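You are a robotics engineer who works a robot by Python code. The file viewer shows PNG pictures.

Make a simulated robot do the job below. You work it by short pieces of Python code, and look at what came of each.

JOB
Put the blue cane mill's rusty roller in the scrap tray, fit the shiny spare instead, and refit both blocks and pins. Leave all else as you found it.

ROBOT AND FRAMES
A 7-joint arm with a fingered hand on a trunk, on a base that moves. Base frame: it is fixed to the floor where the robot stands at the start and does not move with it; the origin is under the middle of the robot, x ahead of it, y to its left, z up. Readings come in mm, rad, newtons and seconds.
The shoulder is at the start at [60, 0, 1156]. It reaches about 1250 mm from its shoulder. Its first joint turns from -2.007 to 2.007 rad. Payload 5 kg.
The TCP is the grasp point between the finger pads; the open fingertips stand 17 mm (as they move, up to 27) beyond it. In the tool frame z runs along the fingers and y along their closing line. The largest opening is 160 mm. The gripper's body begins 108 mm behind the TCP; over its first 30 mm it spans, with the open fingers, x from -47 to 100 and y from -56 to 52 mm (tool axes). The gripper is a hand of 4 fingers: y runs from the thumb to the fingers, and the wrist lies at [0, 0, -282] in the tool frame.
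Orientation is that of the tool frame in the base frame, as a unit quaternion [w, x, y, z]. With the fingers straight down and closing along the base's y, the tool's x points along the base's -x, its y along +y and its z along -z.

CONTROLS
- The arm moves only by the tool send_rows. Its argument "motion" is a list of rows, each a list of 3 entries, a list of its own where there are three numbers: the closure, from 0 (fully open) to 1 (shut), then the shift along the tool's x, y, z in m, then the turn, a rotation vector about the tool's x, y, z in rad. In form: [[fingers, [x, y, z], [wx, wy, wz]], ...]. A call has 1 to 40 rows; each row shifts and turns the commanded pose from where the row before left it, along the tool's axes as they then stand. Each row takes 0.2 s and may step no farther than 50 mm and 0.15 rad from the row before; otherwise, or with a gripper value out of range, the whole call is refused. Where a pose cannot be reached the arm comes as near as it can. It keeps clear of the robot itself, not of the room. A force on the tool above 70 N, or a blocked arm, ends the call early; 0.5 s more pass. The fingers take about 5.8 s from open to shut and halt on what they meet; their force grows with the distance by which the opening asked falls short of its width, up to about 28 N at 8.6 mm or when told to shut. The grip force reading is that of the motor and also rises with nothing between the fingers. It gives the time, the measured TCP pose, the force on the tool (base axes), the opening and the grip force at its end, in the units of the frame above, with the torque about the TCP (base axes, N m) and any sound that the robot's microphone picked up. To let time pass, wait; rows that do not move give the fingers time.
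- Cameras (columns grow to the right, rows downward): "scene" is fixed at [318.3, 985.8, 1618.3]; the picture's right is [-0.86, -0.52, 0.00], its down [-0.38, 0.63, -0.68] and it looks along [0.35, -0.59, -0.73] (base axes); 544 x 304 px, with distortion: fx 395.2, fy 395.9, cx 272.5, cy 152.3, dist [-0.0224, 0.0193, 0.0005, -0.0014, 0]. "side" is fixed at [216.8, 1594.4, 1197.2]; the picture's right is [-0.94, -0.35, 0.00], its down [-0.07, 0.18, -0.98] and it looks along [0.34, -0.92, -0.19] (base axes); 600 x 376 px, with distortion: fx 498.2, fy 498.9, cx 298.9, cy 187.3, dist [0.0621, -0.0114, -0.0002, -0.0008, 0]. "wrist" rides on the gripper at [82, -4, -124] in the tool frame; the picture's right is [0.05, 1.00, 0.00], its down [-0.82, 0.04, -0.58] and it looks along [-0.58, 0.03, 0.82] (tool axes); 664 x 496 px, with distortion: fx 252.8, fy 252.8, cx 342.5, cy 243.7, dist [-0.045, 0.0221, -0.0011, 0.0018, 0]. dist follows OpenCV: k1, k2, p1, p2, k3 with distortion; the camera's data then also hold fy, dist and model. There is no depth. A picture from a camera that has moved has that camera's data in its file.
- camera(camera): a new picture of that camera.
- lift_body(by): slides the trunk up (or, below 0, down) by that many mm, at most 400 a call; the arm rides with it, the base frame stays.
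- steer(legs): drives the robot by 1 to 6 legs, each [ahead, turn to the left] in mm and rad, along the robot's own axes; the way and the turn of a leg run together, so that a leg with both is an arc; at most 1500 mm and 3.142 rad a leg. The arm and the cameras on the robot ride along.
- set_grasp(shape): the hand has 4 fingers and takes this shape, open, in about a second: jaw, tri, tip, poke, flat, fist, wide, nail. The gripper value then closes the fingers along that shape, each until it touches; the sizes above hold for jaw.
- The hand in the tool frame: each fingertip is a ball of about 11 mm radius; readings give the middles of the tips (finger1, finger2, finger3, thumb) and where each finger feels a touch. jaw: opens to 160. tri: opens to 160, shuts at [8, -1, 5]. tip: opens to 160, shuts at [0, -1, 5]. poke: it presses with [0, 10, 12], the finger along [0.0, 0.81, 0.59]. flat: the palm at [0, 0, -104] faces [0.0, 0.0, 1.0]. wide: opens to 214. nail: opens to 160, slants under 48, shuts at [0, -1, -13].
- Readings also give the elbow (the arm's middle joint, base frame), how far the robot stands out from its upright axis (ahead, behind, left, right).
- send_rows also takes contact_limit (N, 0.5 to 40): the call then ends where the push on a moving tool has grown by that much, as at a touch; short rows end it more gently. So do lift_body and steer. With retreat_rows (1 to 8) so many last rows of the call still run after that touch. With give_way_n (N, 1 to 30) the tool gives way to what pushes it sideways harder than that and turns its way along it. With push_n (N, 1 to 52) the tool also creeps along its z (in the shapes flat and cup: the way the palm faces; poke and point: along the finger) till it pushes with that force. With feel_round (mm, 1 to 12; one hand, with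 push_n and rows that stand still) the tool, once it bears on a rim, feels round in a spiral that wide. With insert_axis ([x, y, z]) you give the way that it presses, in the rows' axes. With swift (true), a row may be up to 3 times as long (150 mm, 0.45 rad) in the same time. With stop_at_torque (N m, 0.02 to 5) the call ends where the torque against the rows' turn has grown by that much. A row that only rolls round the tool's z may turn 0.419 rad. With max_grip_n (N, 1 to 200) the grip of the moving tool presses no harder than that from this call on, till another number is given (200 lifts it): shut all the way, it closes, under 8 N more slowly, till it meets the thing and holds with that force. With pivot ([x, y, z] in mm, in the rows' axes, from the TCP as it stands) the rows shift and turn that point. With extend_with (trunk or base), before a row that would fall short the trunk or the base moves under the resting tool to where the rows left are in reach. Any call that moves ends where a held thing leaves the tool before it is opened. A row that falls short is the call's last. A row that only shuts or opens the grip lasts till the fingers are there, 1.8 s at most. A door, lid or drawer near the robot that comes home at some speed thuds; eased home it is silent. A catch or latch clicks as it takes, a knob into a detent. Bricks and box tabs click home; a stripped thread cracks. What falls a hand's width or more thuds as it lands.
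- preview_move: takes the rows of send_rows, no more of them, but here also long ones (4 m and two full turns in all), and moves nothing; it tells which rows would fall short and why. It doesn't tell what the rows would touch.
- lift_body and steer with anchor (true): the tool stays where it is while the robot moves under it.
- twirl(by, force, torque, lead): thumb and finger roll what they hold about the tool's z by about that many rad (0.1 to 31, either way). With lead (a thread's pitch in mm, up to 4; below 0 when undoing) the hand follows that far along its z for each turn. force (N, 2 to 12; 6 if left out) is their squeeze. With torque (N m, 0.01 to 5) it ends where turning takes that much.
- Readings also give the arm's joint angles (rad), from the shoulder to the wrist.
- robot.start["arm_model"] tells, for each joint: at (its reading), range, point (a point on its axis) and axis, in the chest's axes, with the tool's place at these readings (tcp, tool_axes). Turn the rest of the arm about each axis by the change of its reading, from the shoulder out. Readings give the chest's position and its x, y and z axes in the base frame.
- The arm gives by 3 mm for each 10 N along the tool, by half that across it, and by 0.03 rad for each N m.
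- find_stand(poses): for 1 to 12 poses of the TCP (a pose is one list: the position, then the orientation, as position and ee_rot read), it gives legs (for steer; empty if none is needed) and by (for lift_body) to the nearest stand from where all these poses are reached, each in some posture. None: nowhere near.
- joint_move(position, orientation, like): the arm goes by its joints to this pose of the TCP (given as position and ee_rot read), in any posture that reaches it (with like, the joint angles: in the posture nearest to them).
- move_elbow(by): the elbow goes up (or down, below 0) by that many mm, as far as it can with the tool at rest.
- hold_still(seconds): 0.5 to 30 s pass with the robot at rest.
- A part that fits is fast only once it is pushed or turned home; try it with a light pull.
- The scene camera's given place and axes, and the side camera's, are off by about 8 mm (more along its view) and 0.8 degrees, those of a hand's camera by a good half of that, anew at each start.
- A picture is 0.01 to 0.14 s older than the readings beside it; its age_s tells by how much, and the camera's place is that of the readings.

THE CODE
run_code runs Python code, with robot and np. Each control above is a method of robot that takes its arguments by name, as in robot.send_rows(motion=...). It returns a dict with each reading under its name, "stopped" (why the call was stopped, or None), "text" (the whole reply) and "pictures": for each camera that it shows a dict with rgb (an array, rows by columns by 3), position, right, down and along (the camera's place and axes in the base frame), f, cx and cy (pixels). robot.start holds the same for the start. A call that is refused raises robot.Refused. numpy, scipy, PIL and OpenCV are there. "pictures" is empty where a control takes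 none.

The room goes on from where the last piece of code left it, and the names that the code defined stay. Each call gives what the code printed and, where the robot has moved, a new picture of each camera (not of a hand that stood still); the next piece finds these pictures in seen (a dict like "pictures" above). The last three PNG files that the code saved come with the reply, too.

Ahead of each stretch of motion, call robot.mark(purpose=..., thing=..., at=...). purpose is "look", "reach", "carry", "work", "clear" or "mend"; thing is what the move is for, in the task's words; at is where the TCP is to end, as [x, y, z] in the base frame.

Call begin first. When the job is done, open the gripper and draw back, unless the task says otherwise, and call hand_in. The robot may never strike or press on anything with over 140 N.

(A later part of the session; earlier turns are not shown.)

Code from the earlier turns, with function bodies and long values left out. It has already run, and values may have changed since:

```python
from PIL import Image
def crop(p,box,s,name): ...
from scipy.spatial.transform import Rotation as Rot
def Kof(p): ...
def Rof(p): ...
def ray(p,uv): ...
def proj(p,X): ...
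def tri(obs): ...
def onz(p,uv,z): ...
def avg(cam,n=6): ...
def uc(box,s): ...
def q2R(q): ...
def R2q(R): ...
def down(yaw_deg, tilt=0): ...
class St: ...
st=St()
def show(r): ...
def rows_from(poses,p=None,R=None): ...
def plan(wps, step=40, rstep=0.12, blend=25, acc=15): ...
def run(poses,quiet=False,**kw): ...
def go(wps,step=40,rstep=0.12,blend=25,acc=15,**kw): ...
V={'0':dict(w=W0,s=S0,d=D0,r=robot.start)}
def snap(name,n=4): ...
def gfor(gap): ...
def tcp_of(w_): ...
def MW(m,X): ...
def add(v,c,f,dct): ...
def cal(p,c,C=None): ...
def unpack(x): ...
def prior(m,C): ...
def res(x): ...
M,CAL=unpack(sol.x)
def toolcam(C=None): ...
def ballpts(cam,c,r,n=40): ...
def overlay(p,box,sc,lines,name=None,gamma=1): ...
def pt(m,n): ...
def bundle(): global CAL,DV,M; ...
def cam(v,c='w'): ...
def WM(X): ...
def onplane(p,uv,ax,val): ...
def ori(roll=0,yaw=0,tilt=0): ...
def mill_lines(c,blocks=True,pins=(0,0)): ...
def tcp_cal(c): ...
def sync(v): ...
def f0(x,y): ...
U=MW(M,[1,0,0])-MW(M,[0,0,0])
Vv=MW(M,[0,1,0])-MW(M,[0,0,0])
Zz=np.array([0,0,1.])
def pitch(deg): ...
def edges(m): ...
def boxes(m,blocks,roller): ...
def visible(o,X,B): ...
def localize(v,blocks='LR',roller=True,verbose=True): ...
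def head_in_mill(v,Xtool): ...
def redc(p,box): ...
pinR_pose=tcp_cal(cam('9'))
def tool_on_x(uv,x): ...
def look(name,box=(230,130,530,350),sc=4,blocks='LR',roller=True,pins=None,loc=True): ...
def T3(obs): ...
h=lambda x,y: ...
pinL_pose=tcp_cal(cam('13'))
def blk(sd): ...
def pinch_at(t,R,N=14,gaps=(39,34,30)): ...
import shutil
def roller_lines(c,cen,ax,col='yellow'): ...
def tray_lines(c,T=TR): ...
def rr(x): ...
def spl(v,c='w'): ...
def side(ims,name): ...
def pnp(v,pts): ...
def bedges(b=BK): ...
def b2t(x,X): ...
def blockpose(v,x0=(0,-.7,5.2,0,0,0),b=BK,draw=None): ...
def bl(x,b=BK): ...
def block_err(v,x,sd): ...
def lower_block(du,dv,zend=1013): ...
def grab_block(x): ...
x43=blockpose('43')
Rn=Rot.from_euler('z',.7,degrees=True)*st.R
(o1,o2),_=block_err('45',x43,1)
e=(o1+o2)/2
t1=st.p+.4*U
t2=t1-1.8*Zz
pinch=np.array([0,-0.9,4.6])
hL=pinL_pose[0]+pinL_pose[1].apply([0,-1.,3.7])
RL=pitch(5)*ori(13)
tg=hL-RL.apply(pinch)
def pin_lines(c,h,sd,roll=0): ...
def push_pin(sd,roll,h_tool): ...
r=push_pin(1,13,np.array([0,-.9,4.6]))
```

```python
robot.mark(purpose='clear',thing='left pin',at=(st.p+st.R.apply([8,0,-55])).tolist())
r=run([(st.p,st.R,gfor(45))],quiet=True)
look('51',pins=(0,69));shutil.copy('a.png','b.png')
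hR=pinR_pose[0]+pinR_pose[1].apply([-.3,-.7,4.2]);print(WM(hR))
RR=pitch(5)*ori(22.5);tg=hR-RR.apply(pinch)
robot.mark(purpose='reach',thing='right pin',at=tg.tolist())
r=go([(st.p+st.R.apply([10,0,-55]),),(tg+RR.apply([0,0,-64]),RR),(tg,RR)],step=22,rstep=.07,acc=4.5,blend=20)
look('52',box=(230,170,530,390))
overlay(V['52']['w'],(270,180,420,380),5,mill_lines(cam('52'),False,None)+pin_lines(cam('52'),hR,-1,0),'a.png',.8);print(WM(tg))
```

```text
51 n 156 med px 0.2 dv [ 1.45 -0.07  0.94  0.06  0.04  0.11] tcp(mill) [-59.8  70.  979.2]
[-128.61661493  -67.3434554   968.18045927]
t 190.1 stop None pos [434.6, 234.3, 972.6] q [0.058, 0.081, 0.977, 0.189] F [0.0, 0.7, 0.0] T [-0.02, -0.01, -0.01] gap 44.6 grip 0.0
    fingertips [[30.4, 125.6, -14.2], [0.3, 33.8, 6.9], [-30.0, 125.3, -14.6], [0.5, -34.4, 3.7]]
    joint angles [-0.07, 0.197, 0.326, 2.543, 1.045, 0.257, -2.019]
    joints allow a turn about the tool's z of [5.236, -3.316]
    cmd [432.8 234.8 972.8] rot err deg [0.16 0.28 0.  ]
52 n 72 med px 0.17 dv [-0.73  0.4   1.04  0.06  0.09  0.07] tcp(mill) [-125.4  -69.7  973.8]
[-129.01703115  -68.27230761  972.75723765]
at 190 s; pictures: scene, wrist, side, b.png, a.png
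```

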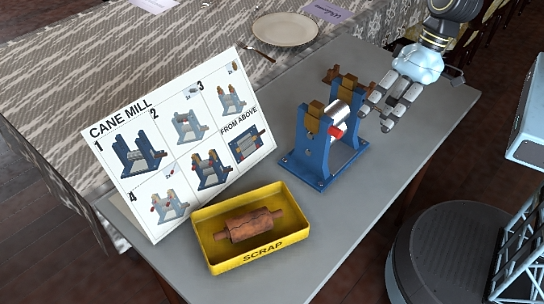

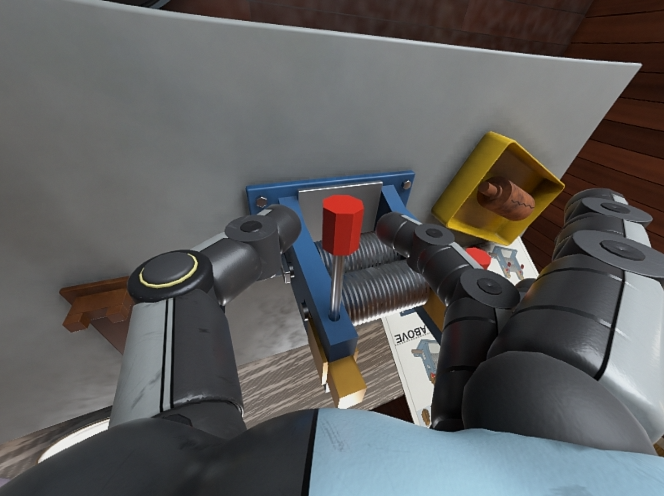

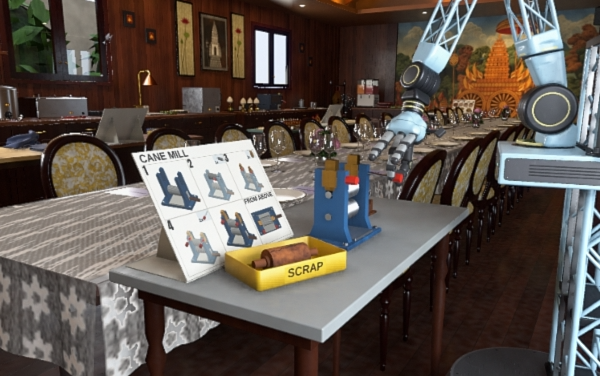

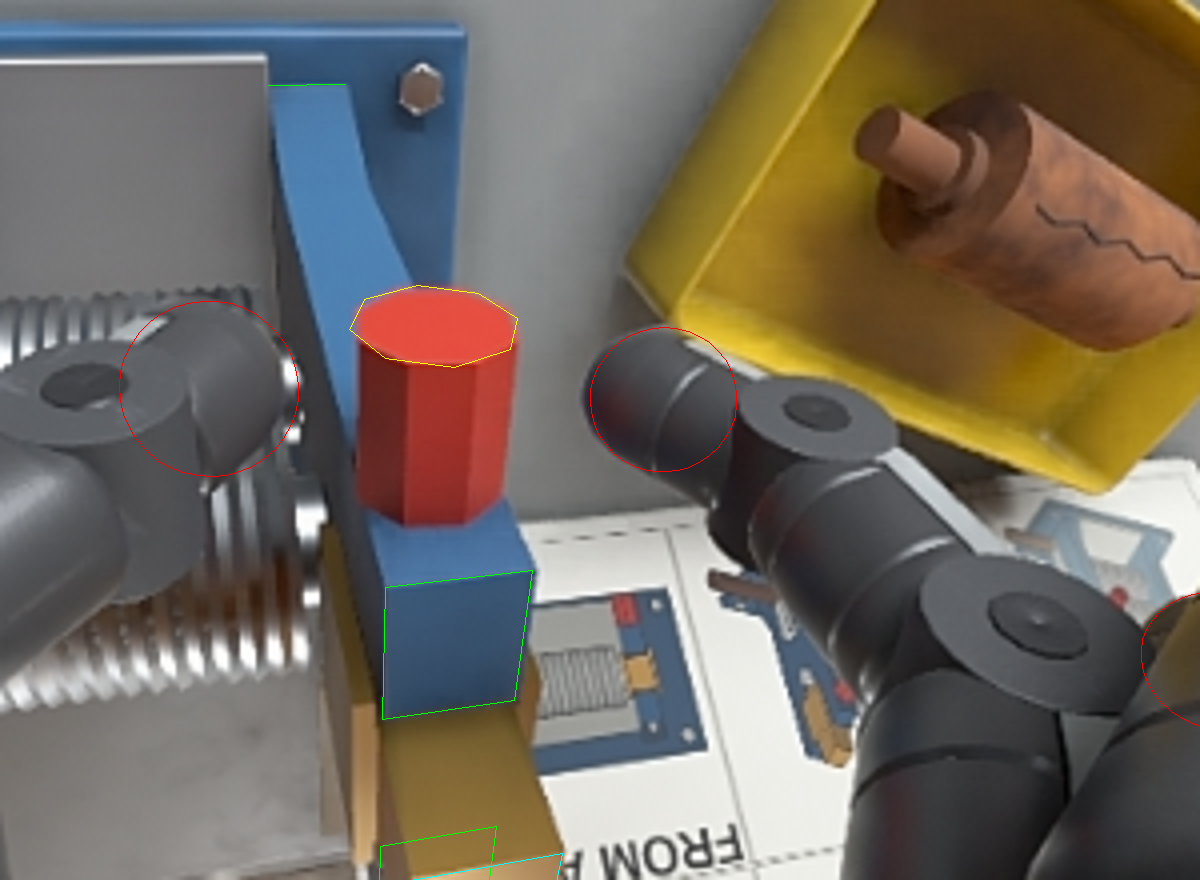

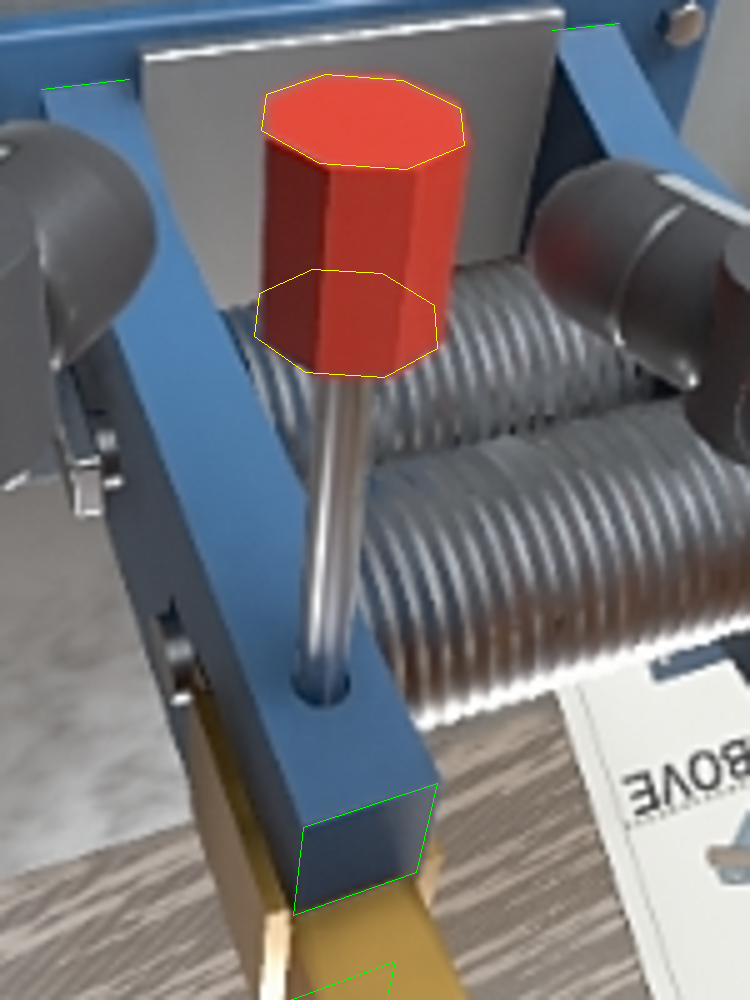

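```python
r=pinch_at(tg+.4*Vv+.2*U,RR,N=14,gaps=(42,38,34,30))
assert 14<r['finger_gap']<24 and r['grip_force']>10
look('53',box=(230,170,530,390));print(redc(V['53']['w'],(290,170,390,280)))
shutil.copy('a.png','b.png')
r=push_pin(-1,22.5,np.array([0,-.7,4.6]))
look('54',pins=(0,0));print(redc(V['54']['w'],(290,170,390,280)))
```

```text
t 193.3 stop None pos [432.0, 236.9, 973.6] q [0.061, 0.082, 0.976, 0.191] F [0.3, 0.2, 0.3] T [0.04, 0.0, -0.02] gap 19.2 grip 13.8
    mean force [0.21, 0.08, 0.11]
    fingertips [[30.0, 105.3, -2.7], [0.2, 18.4, 6.2], [-29.6, 107.9, -1.8], [-0.4, -22.0, 3.1]]
    touch [None, [0.2, 10.0, 4.6], None, [-0.5, -12.0, 1.7]]
    joint angles [-0.051, 0.199, 0.356, 2.553, 1.105, 0.241, -2.073]
    joints allow a turn about the tool's z of [5.236, -3.316]
    cmd [433.  235.2 972.8] rot err deg [-0.11 -0.07  0.07]
53 n 57 med px 0.19 dv [-0.61  0.98  1.2   0.09  0.07  0.03] tcp(mill) [-128.2  -67.5  972.1]
[ 339.72  231.1  2201.1 ]
head [-127.8  -66.4  967.6]
t 198.8 stop None pos [500.5, 222.8, 978.0] q [0.016, 0.09, 0.977, 0.195] F [-6.1, 2.8, -1.7] T [0.04, -0.05, -0.01] gap 18.2 grip 13.8
    fingertips [[29.9, 96.0, 3.7], [0.2, 18.4, 6.2], [-29.7, 99.4, 2.6], [-0.2, -20.9, 3.3]]
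    touch [None, [0.6, 10.6, 4.6], None, [-0.3, -11.1, 3.5]]
    joint angles [-0.113, 0.286, 0.166, 2.365, 0.796, 0.44, -1.838]
    joints allow a turn about the tool's z of [5.061, -2.967]
    cmd [504.2 219.5 979.5] rot err deg [-0.05  0.22  0.05]
54 n 127 med px 0.21 dv [-0.43 -0.45  0.79  0.1   0.07  0.03] tcp(mill) [-58.2 -69.5 978.7]
[ 340.18  229.68 2162.25]
at 199 s; pictures: scene, wrist, side, b.png, a.png
```

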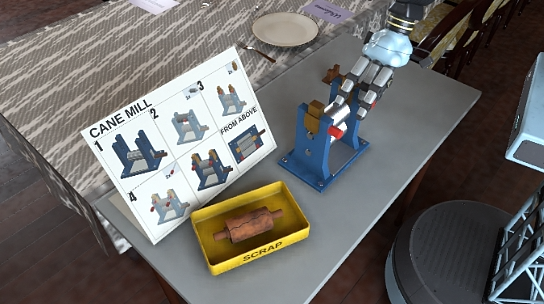

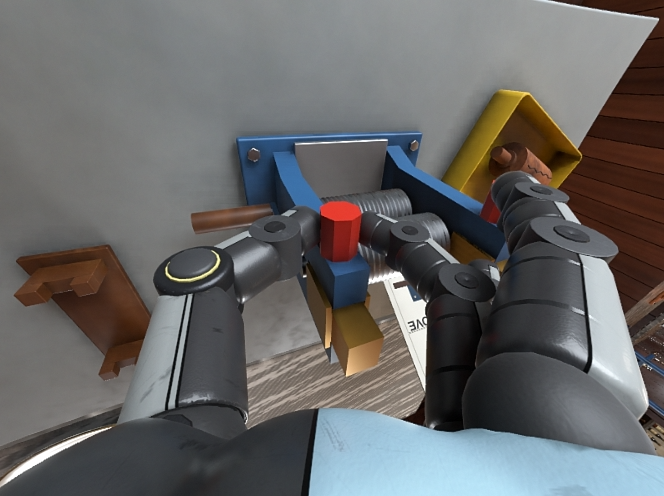

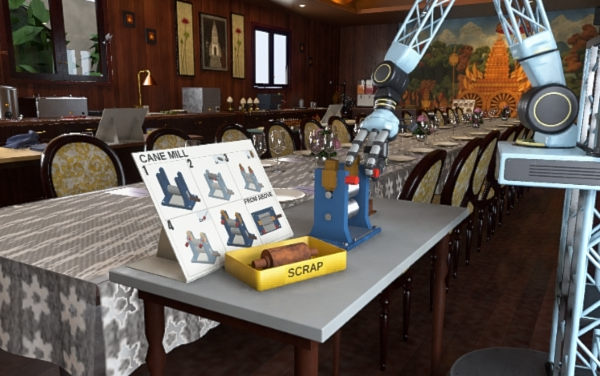

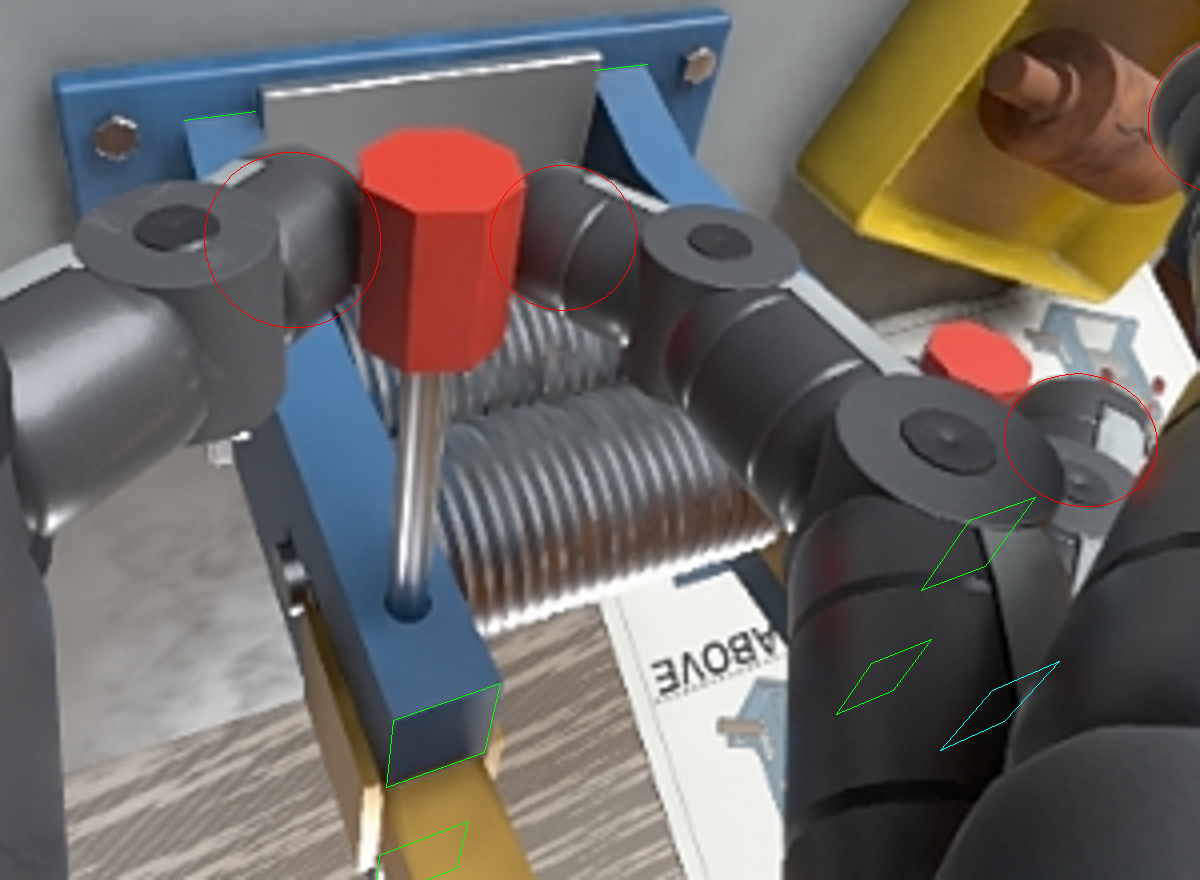

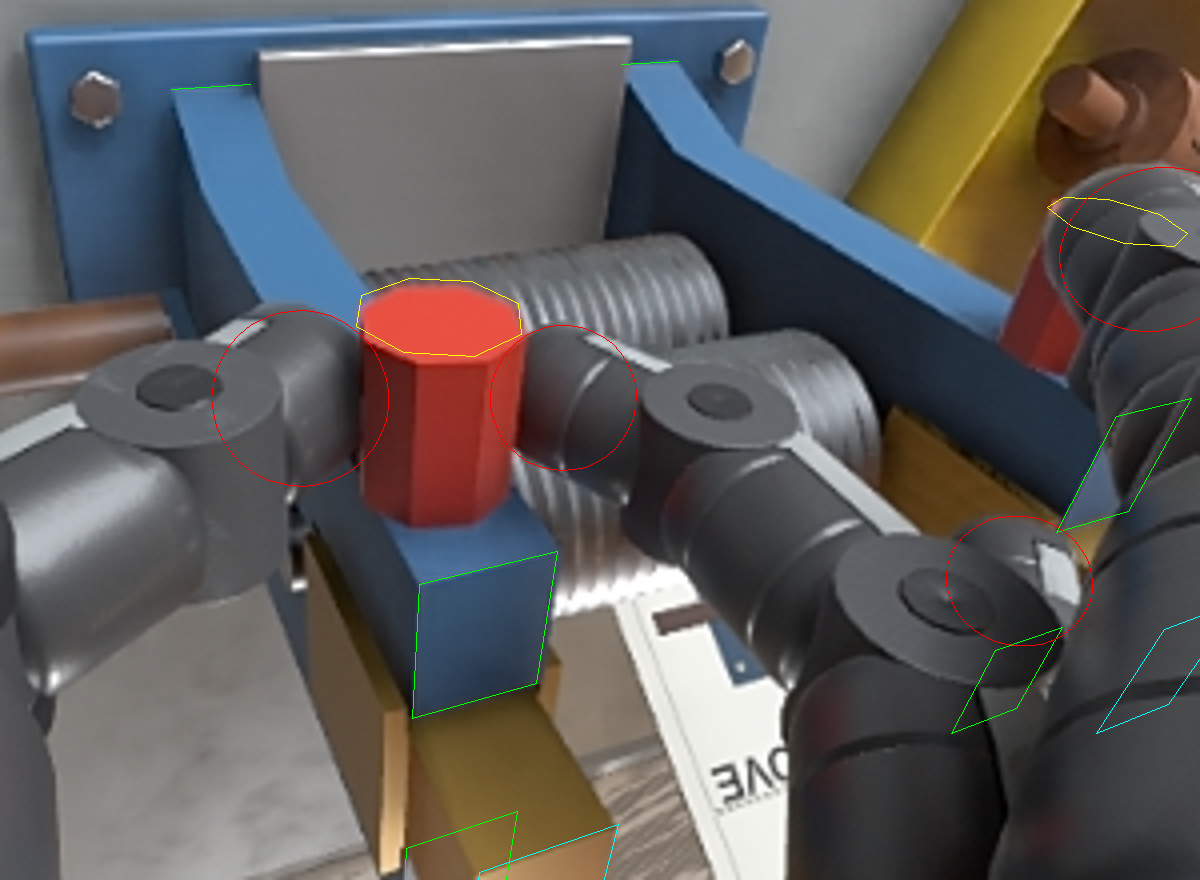

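```python
end=MW(M,[-165,-20,1115])
robot.mark(purpose='clear',thing='right pin',at=end.tolist())
r=run([(st.p,st.R,gfor(46))],quiet=True)
ps=plan([(st.p+st.R.apply([10,0,-55]),None,gfor(55)),(end,ori(0),0.)],step=16,rstep=.06,acc=5,blend=25);ps+=[ps[-1]]*4
r=run(ps)
look('55',pins=(0,0))
overlay(V['55']['w'],(260,180,440,350),6,mill_lines(cam('55'),True,(0,0)),'a.png',.8)
side([overlay(V[v]['d'],(300,145,390,260),7,[],None,.8) for v in('55','0')],'b.png')
o=Image.new('RGB',(1088,1216))
for i,v in enumerate(('55','0')):o.paste(overlay(V[v]['s'],(0,0,544,304),2,[],None),(0,608*i))
o.save('c.png')
```

```text
t 206.0 stop None pos [406.3, 288.1, 1116.6] q [-0.001, 0.094, 0.996, 0.002] F [0.6, 2.2, 0.2] T [0.01, 0.01, -0.02] gap 158.3 grip 0.1
    mean force [0.12, -0.08, -0.01]
    fingertips [[30.1, 124.2, -15.2], [-0.5, 89.9, 5.1], [-29.7, 124.3, -14.6], [0.7, -90.8, 3.7]]
    joint angles [-0.459, 0.044, 0.237, 2.206, -0.01, 0.894, -0.679]
    joints allow a turn about the tool's z of [3.665, -2.269]
    cmd [ 406.2  288.9 1115. ] rot err deg [-0.22  0.14  0.27]
55 n 152 med px 0.28 dv [-0.08  0.07  0.09  0.13  0.03  0.07] tcp(mill) [-162.7  -21.1 1117. ]
at 206 s; pictures: scene, wrist, side, a.png, b.png, c.png
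```

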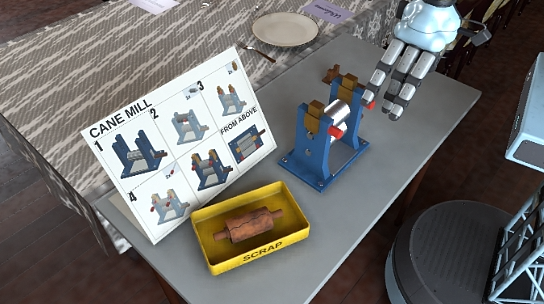

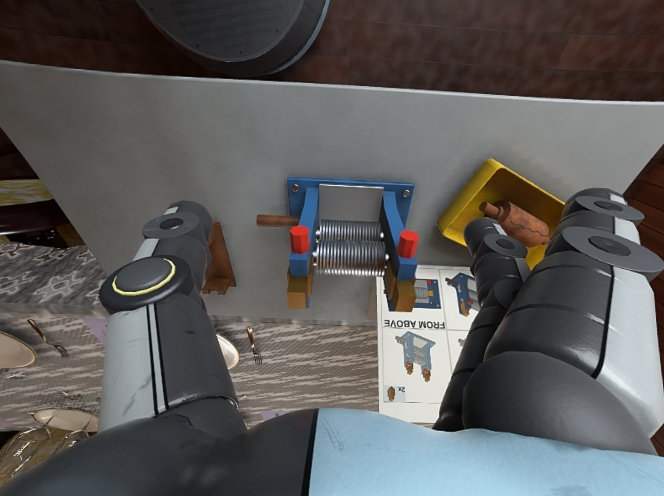

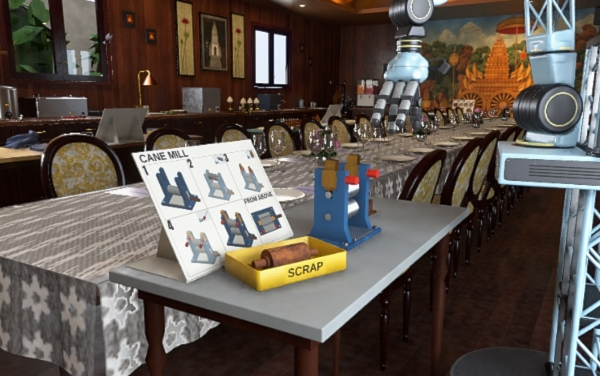

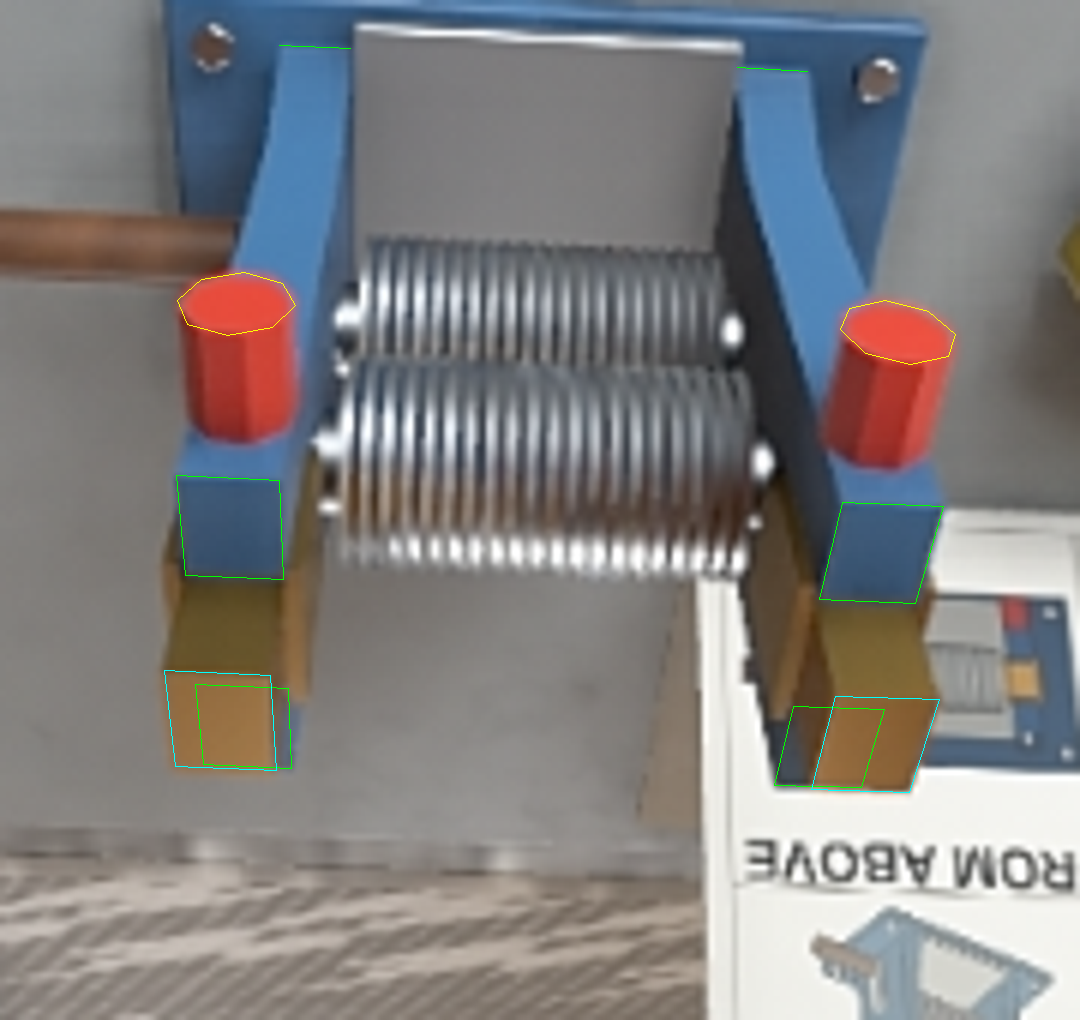

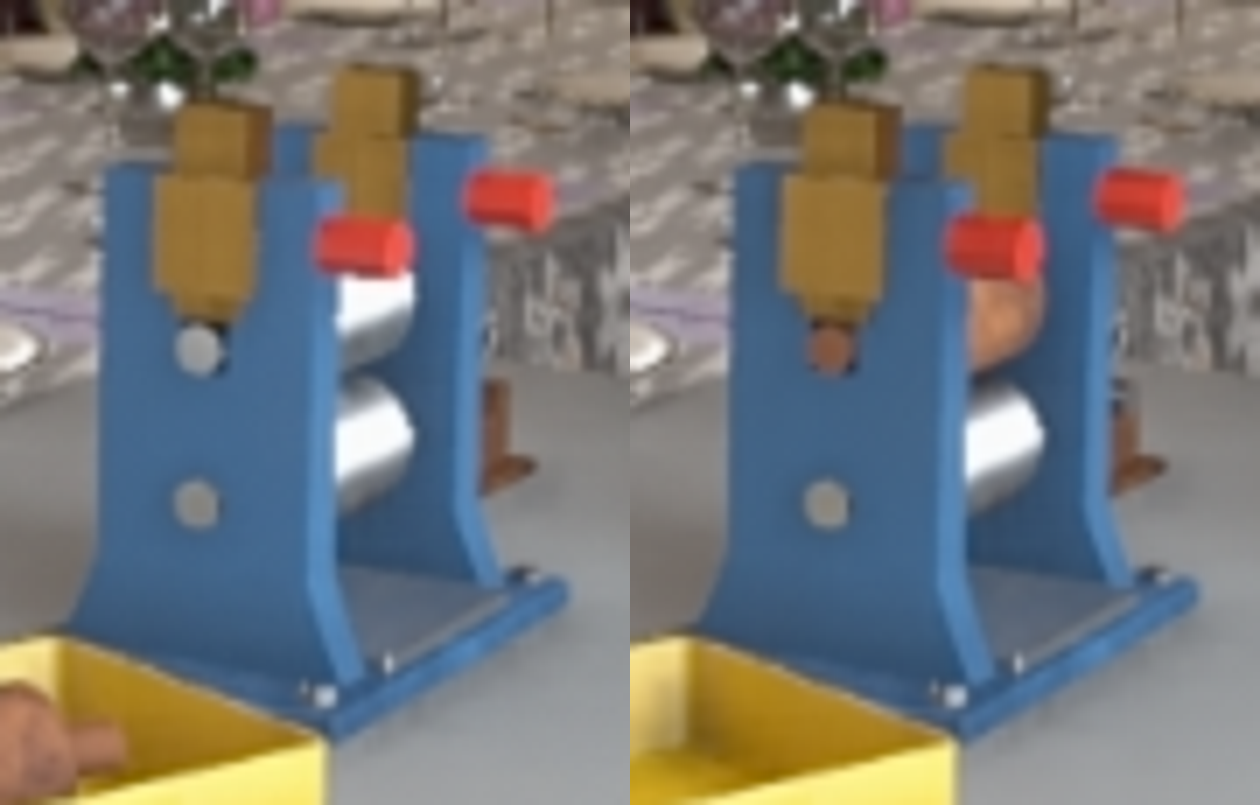

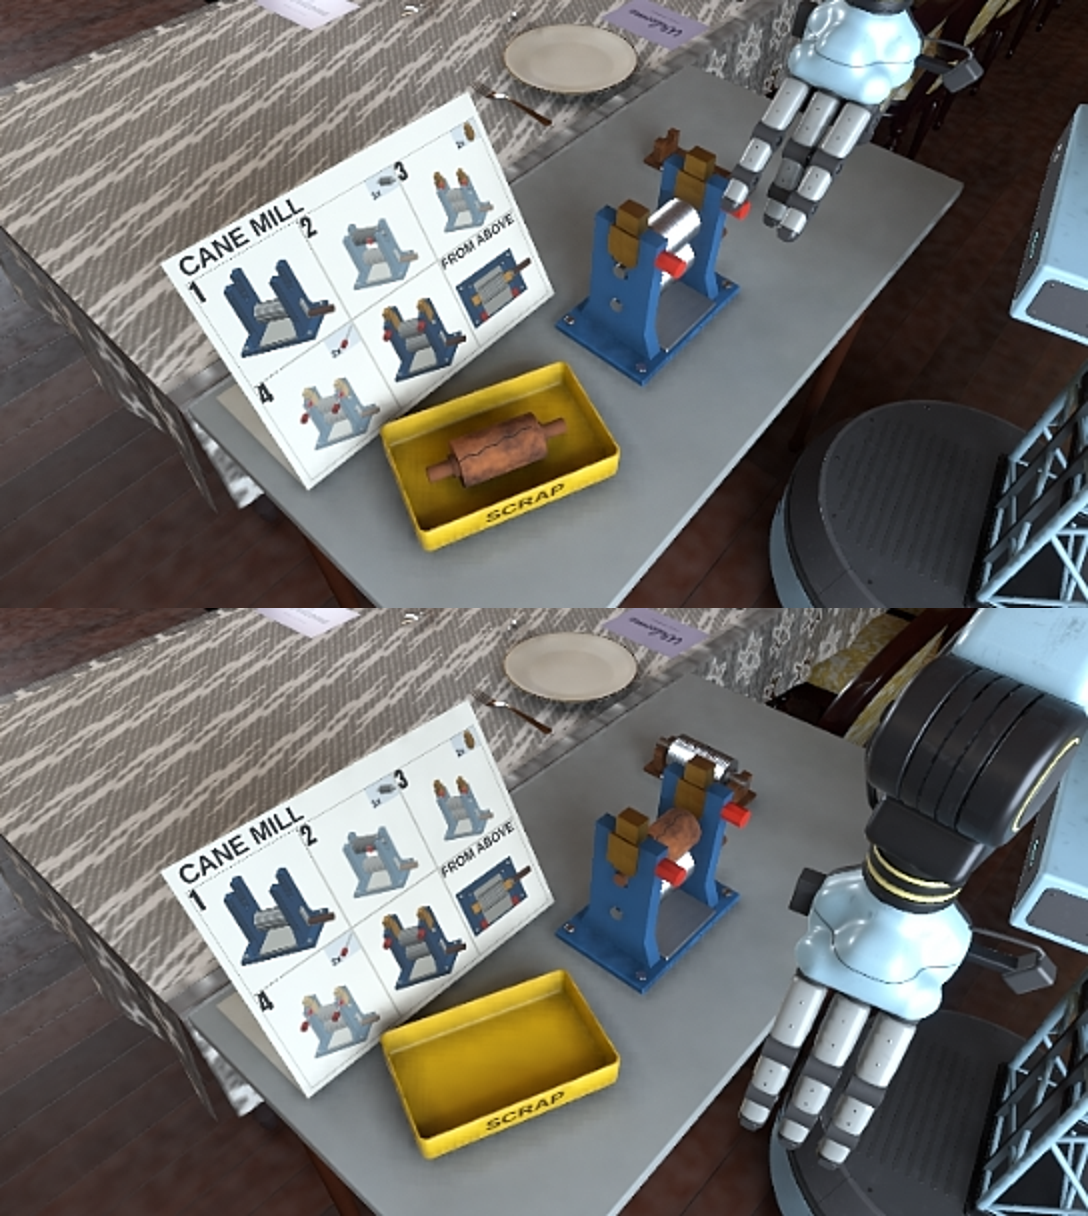

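Request:
hand_in()

```text
Handed in.
```

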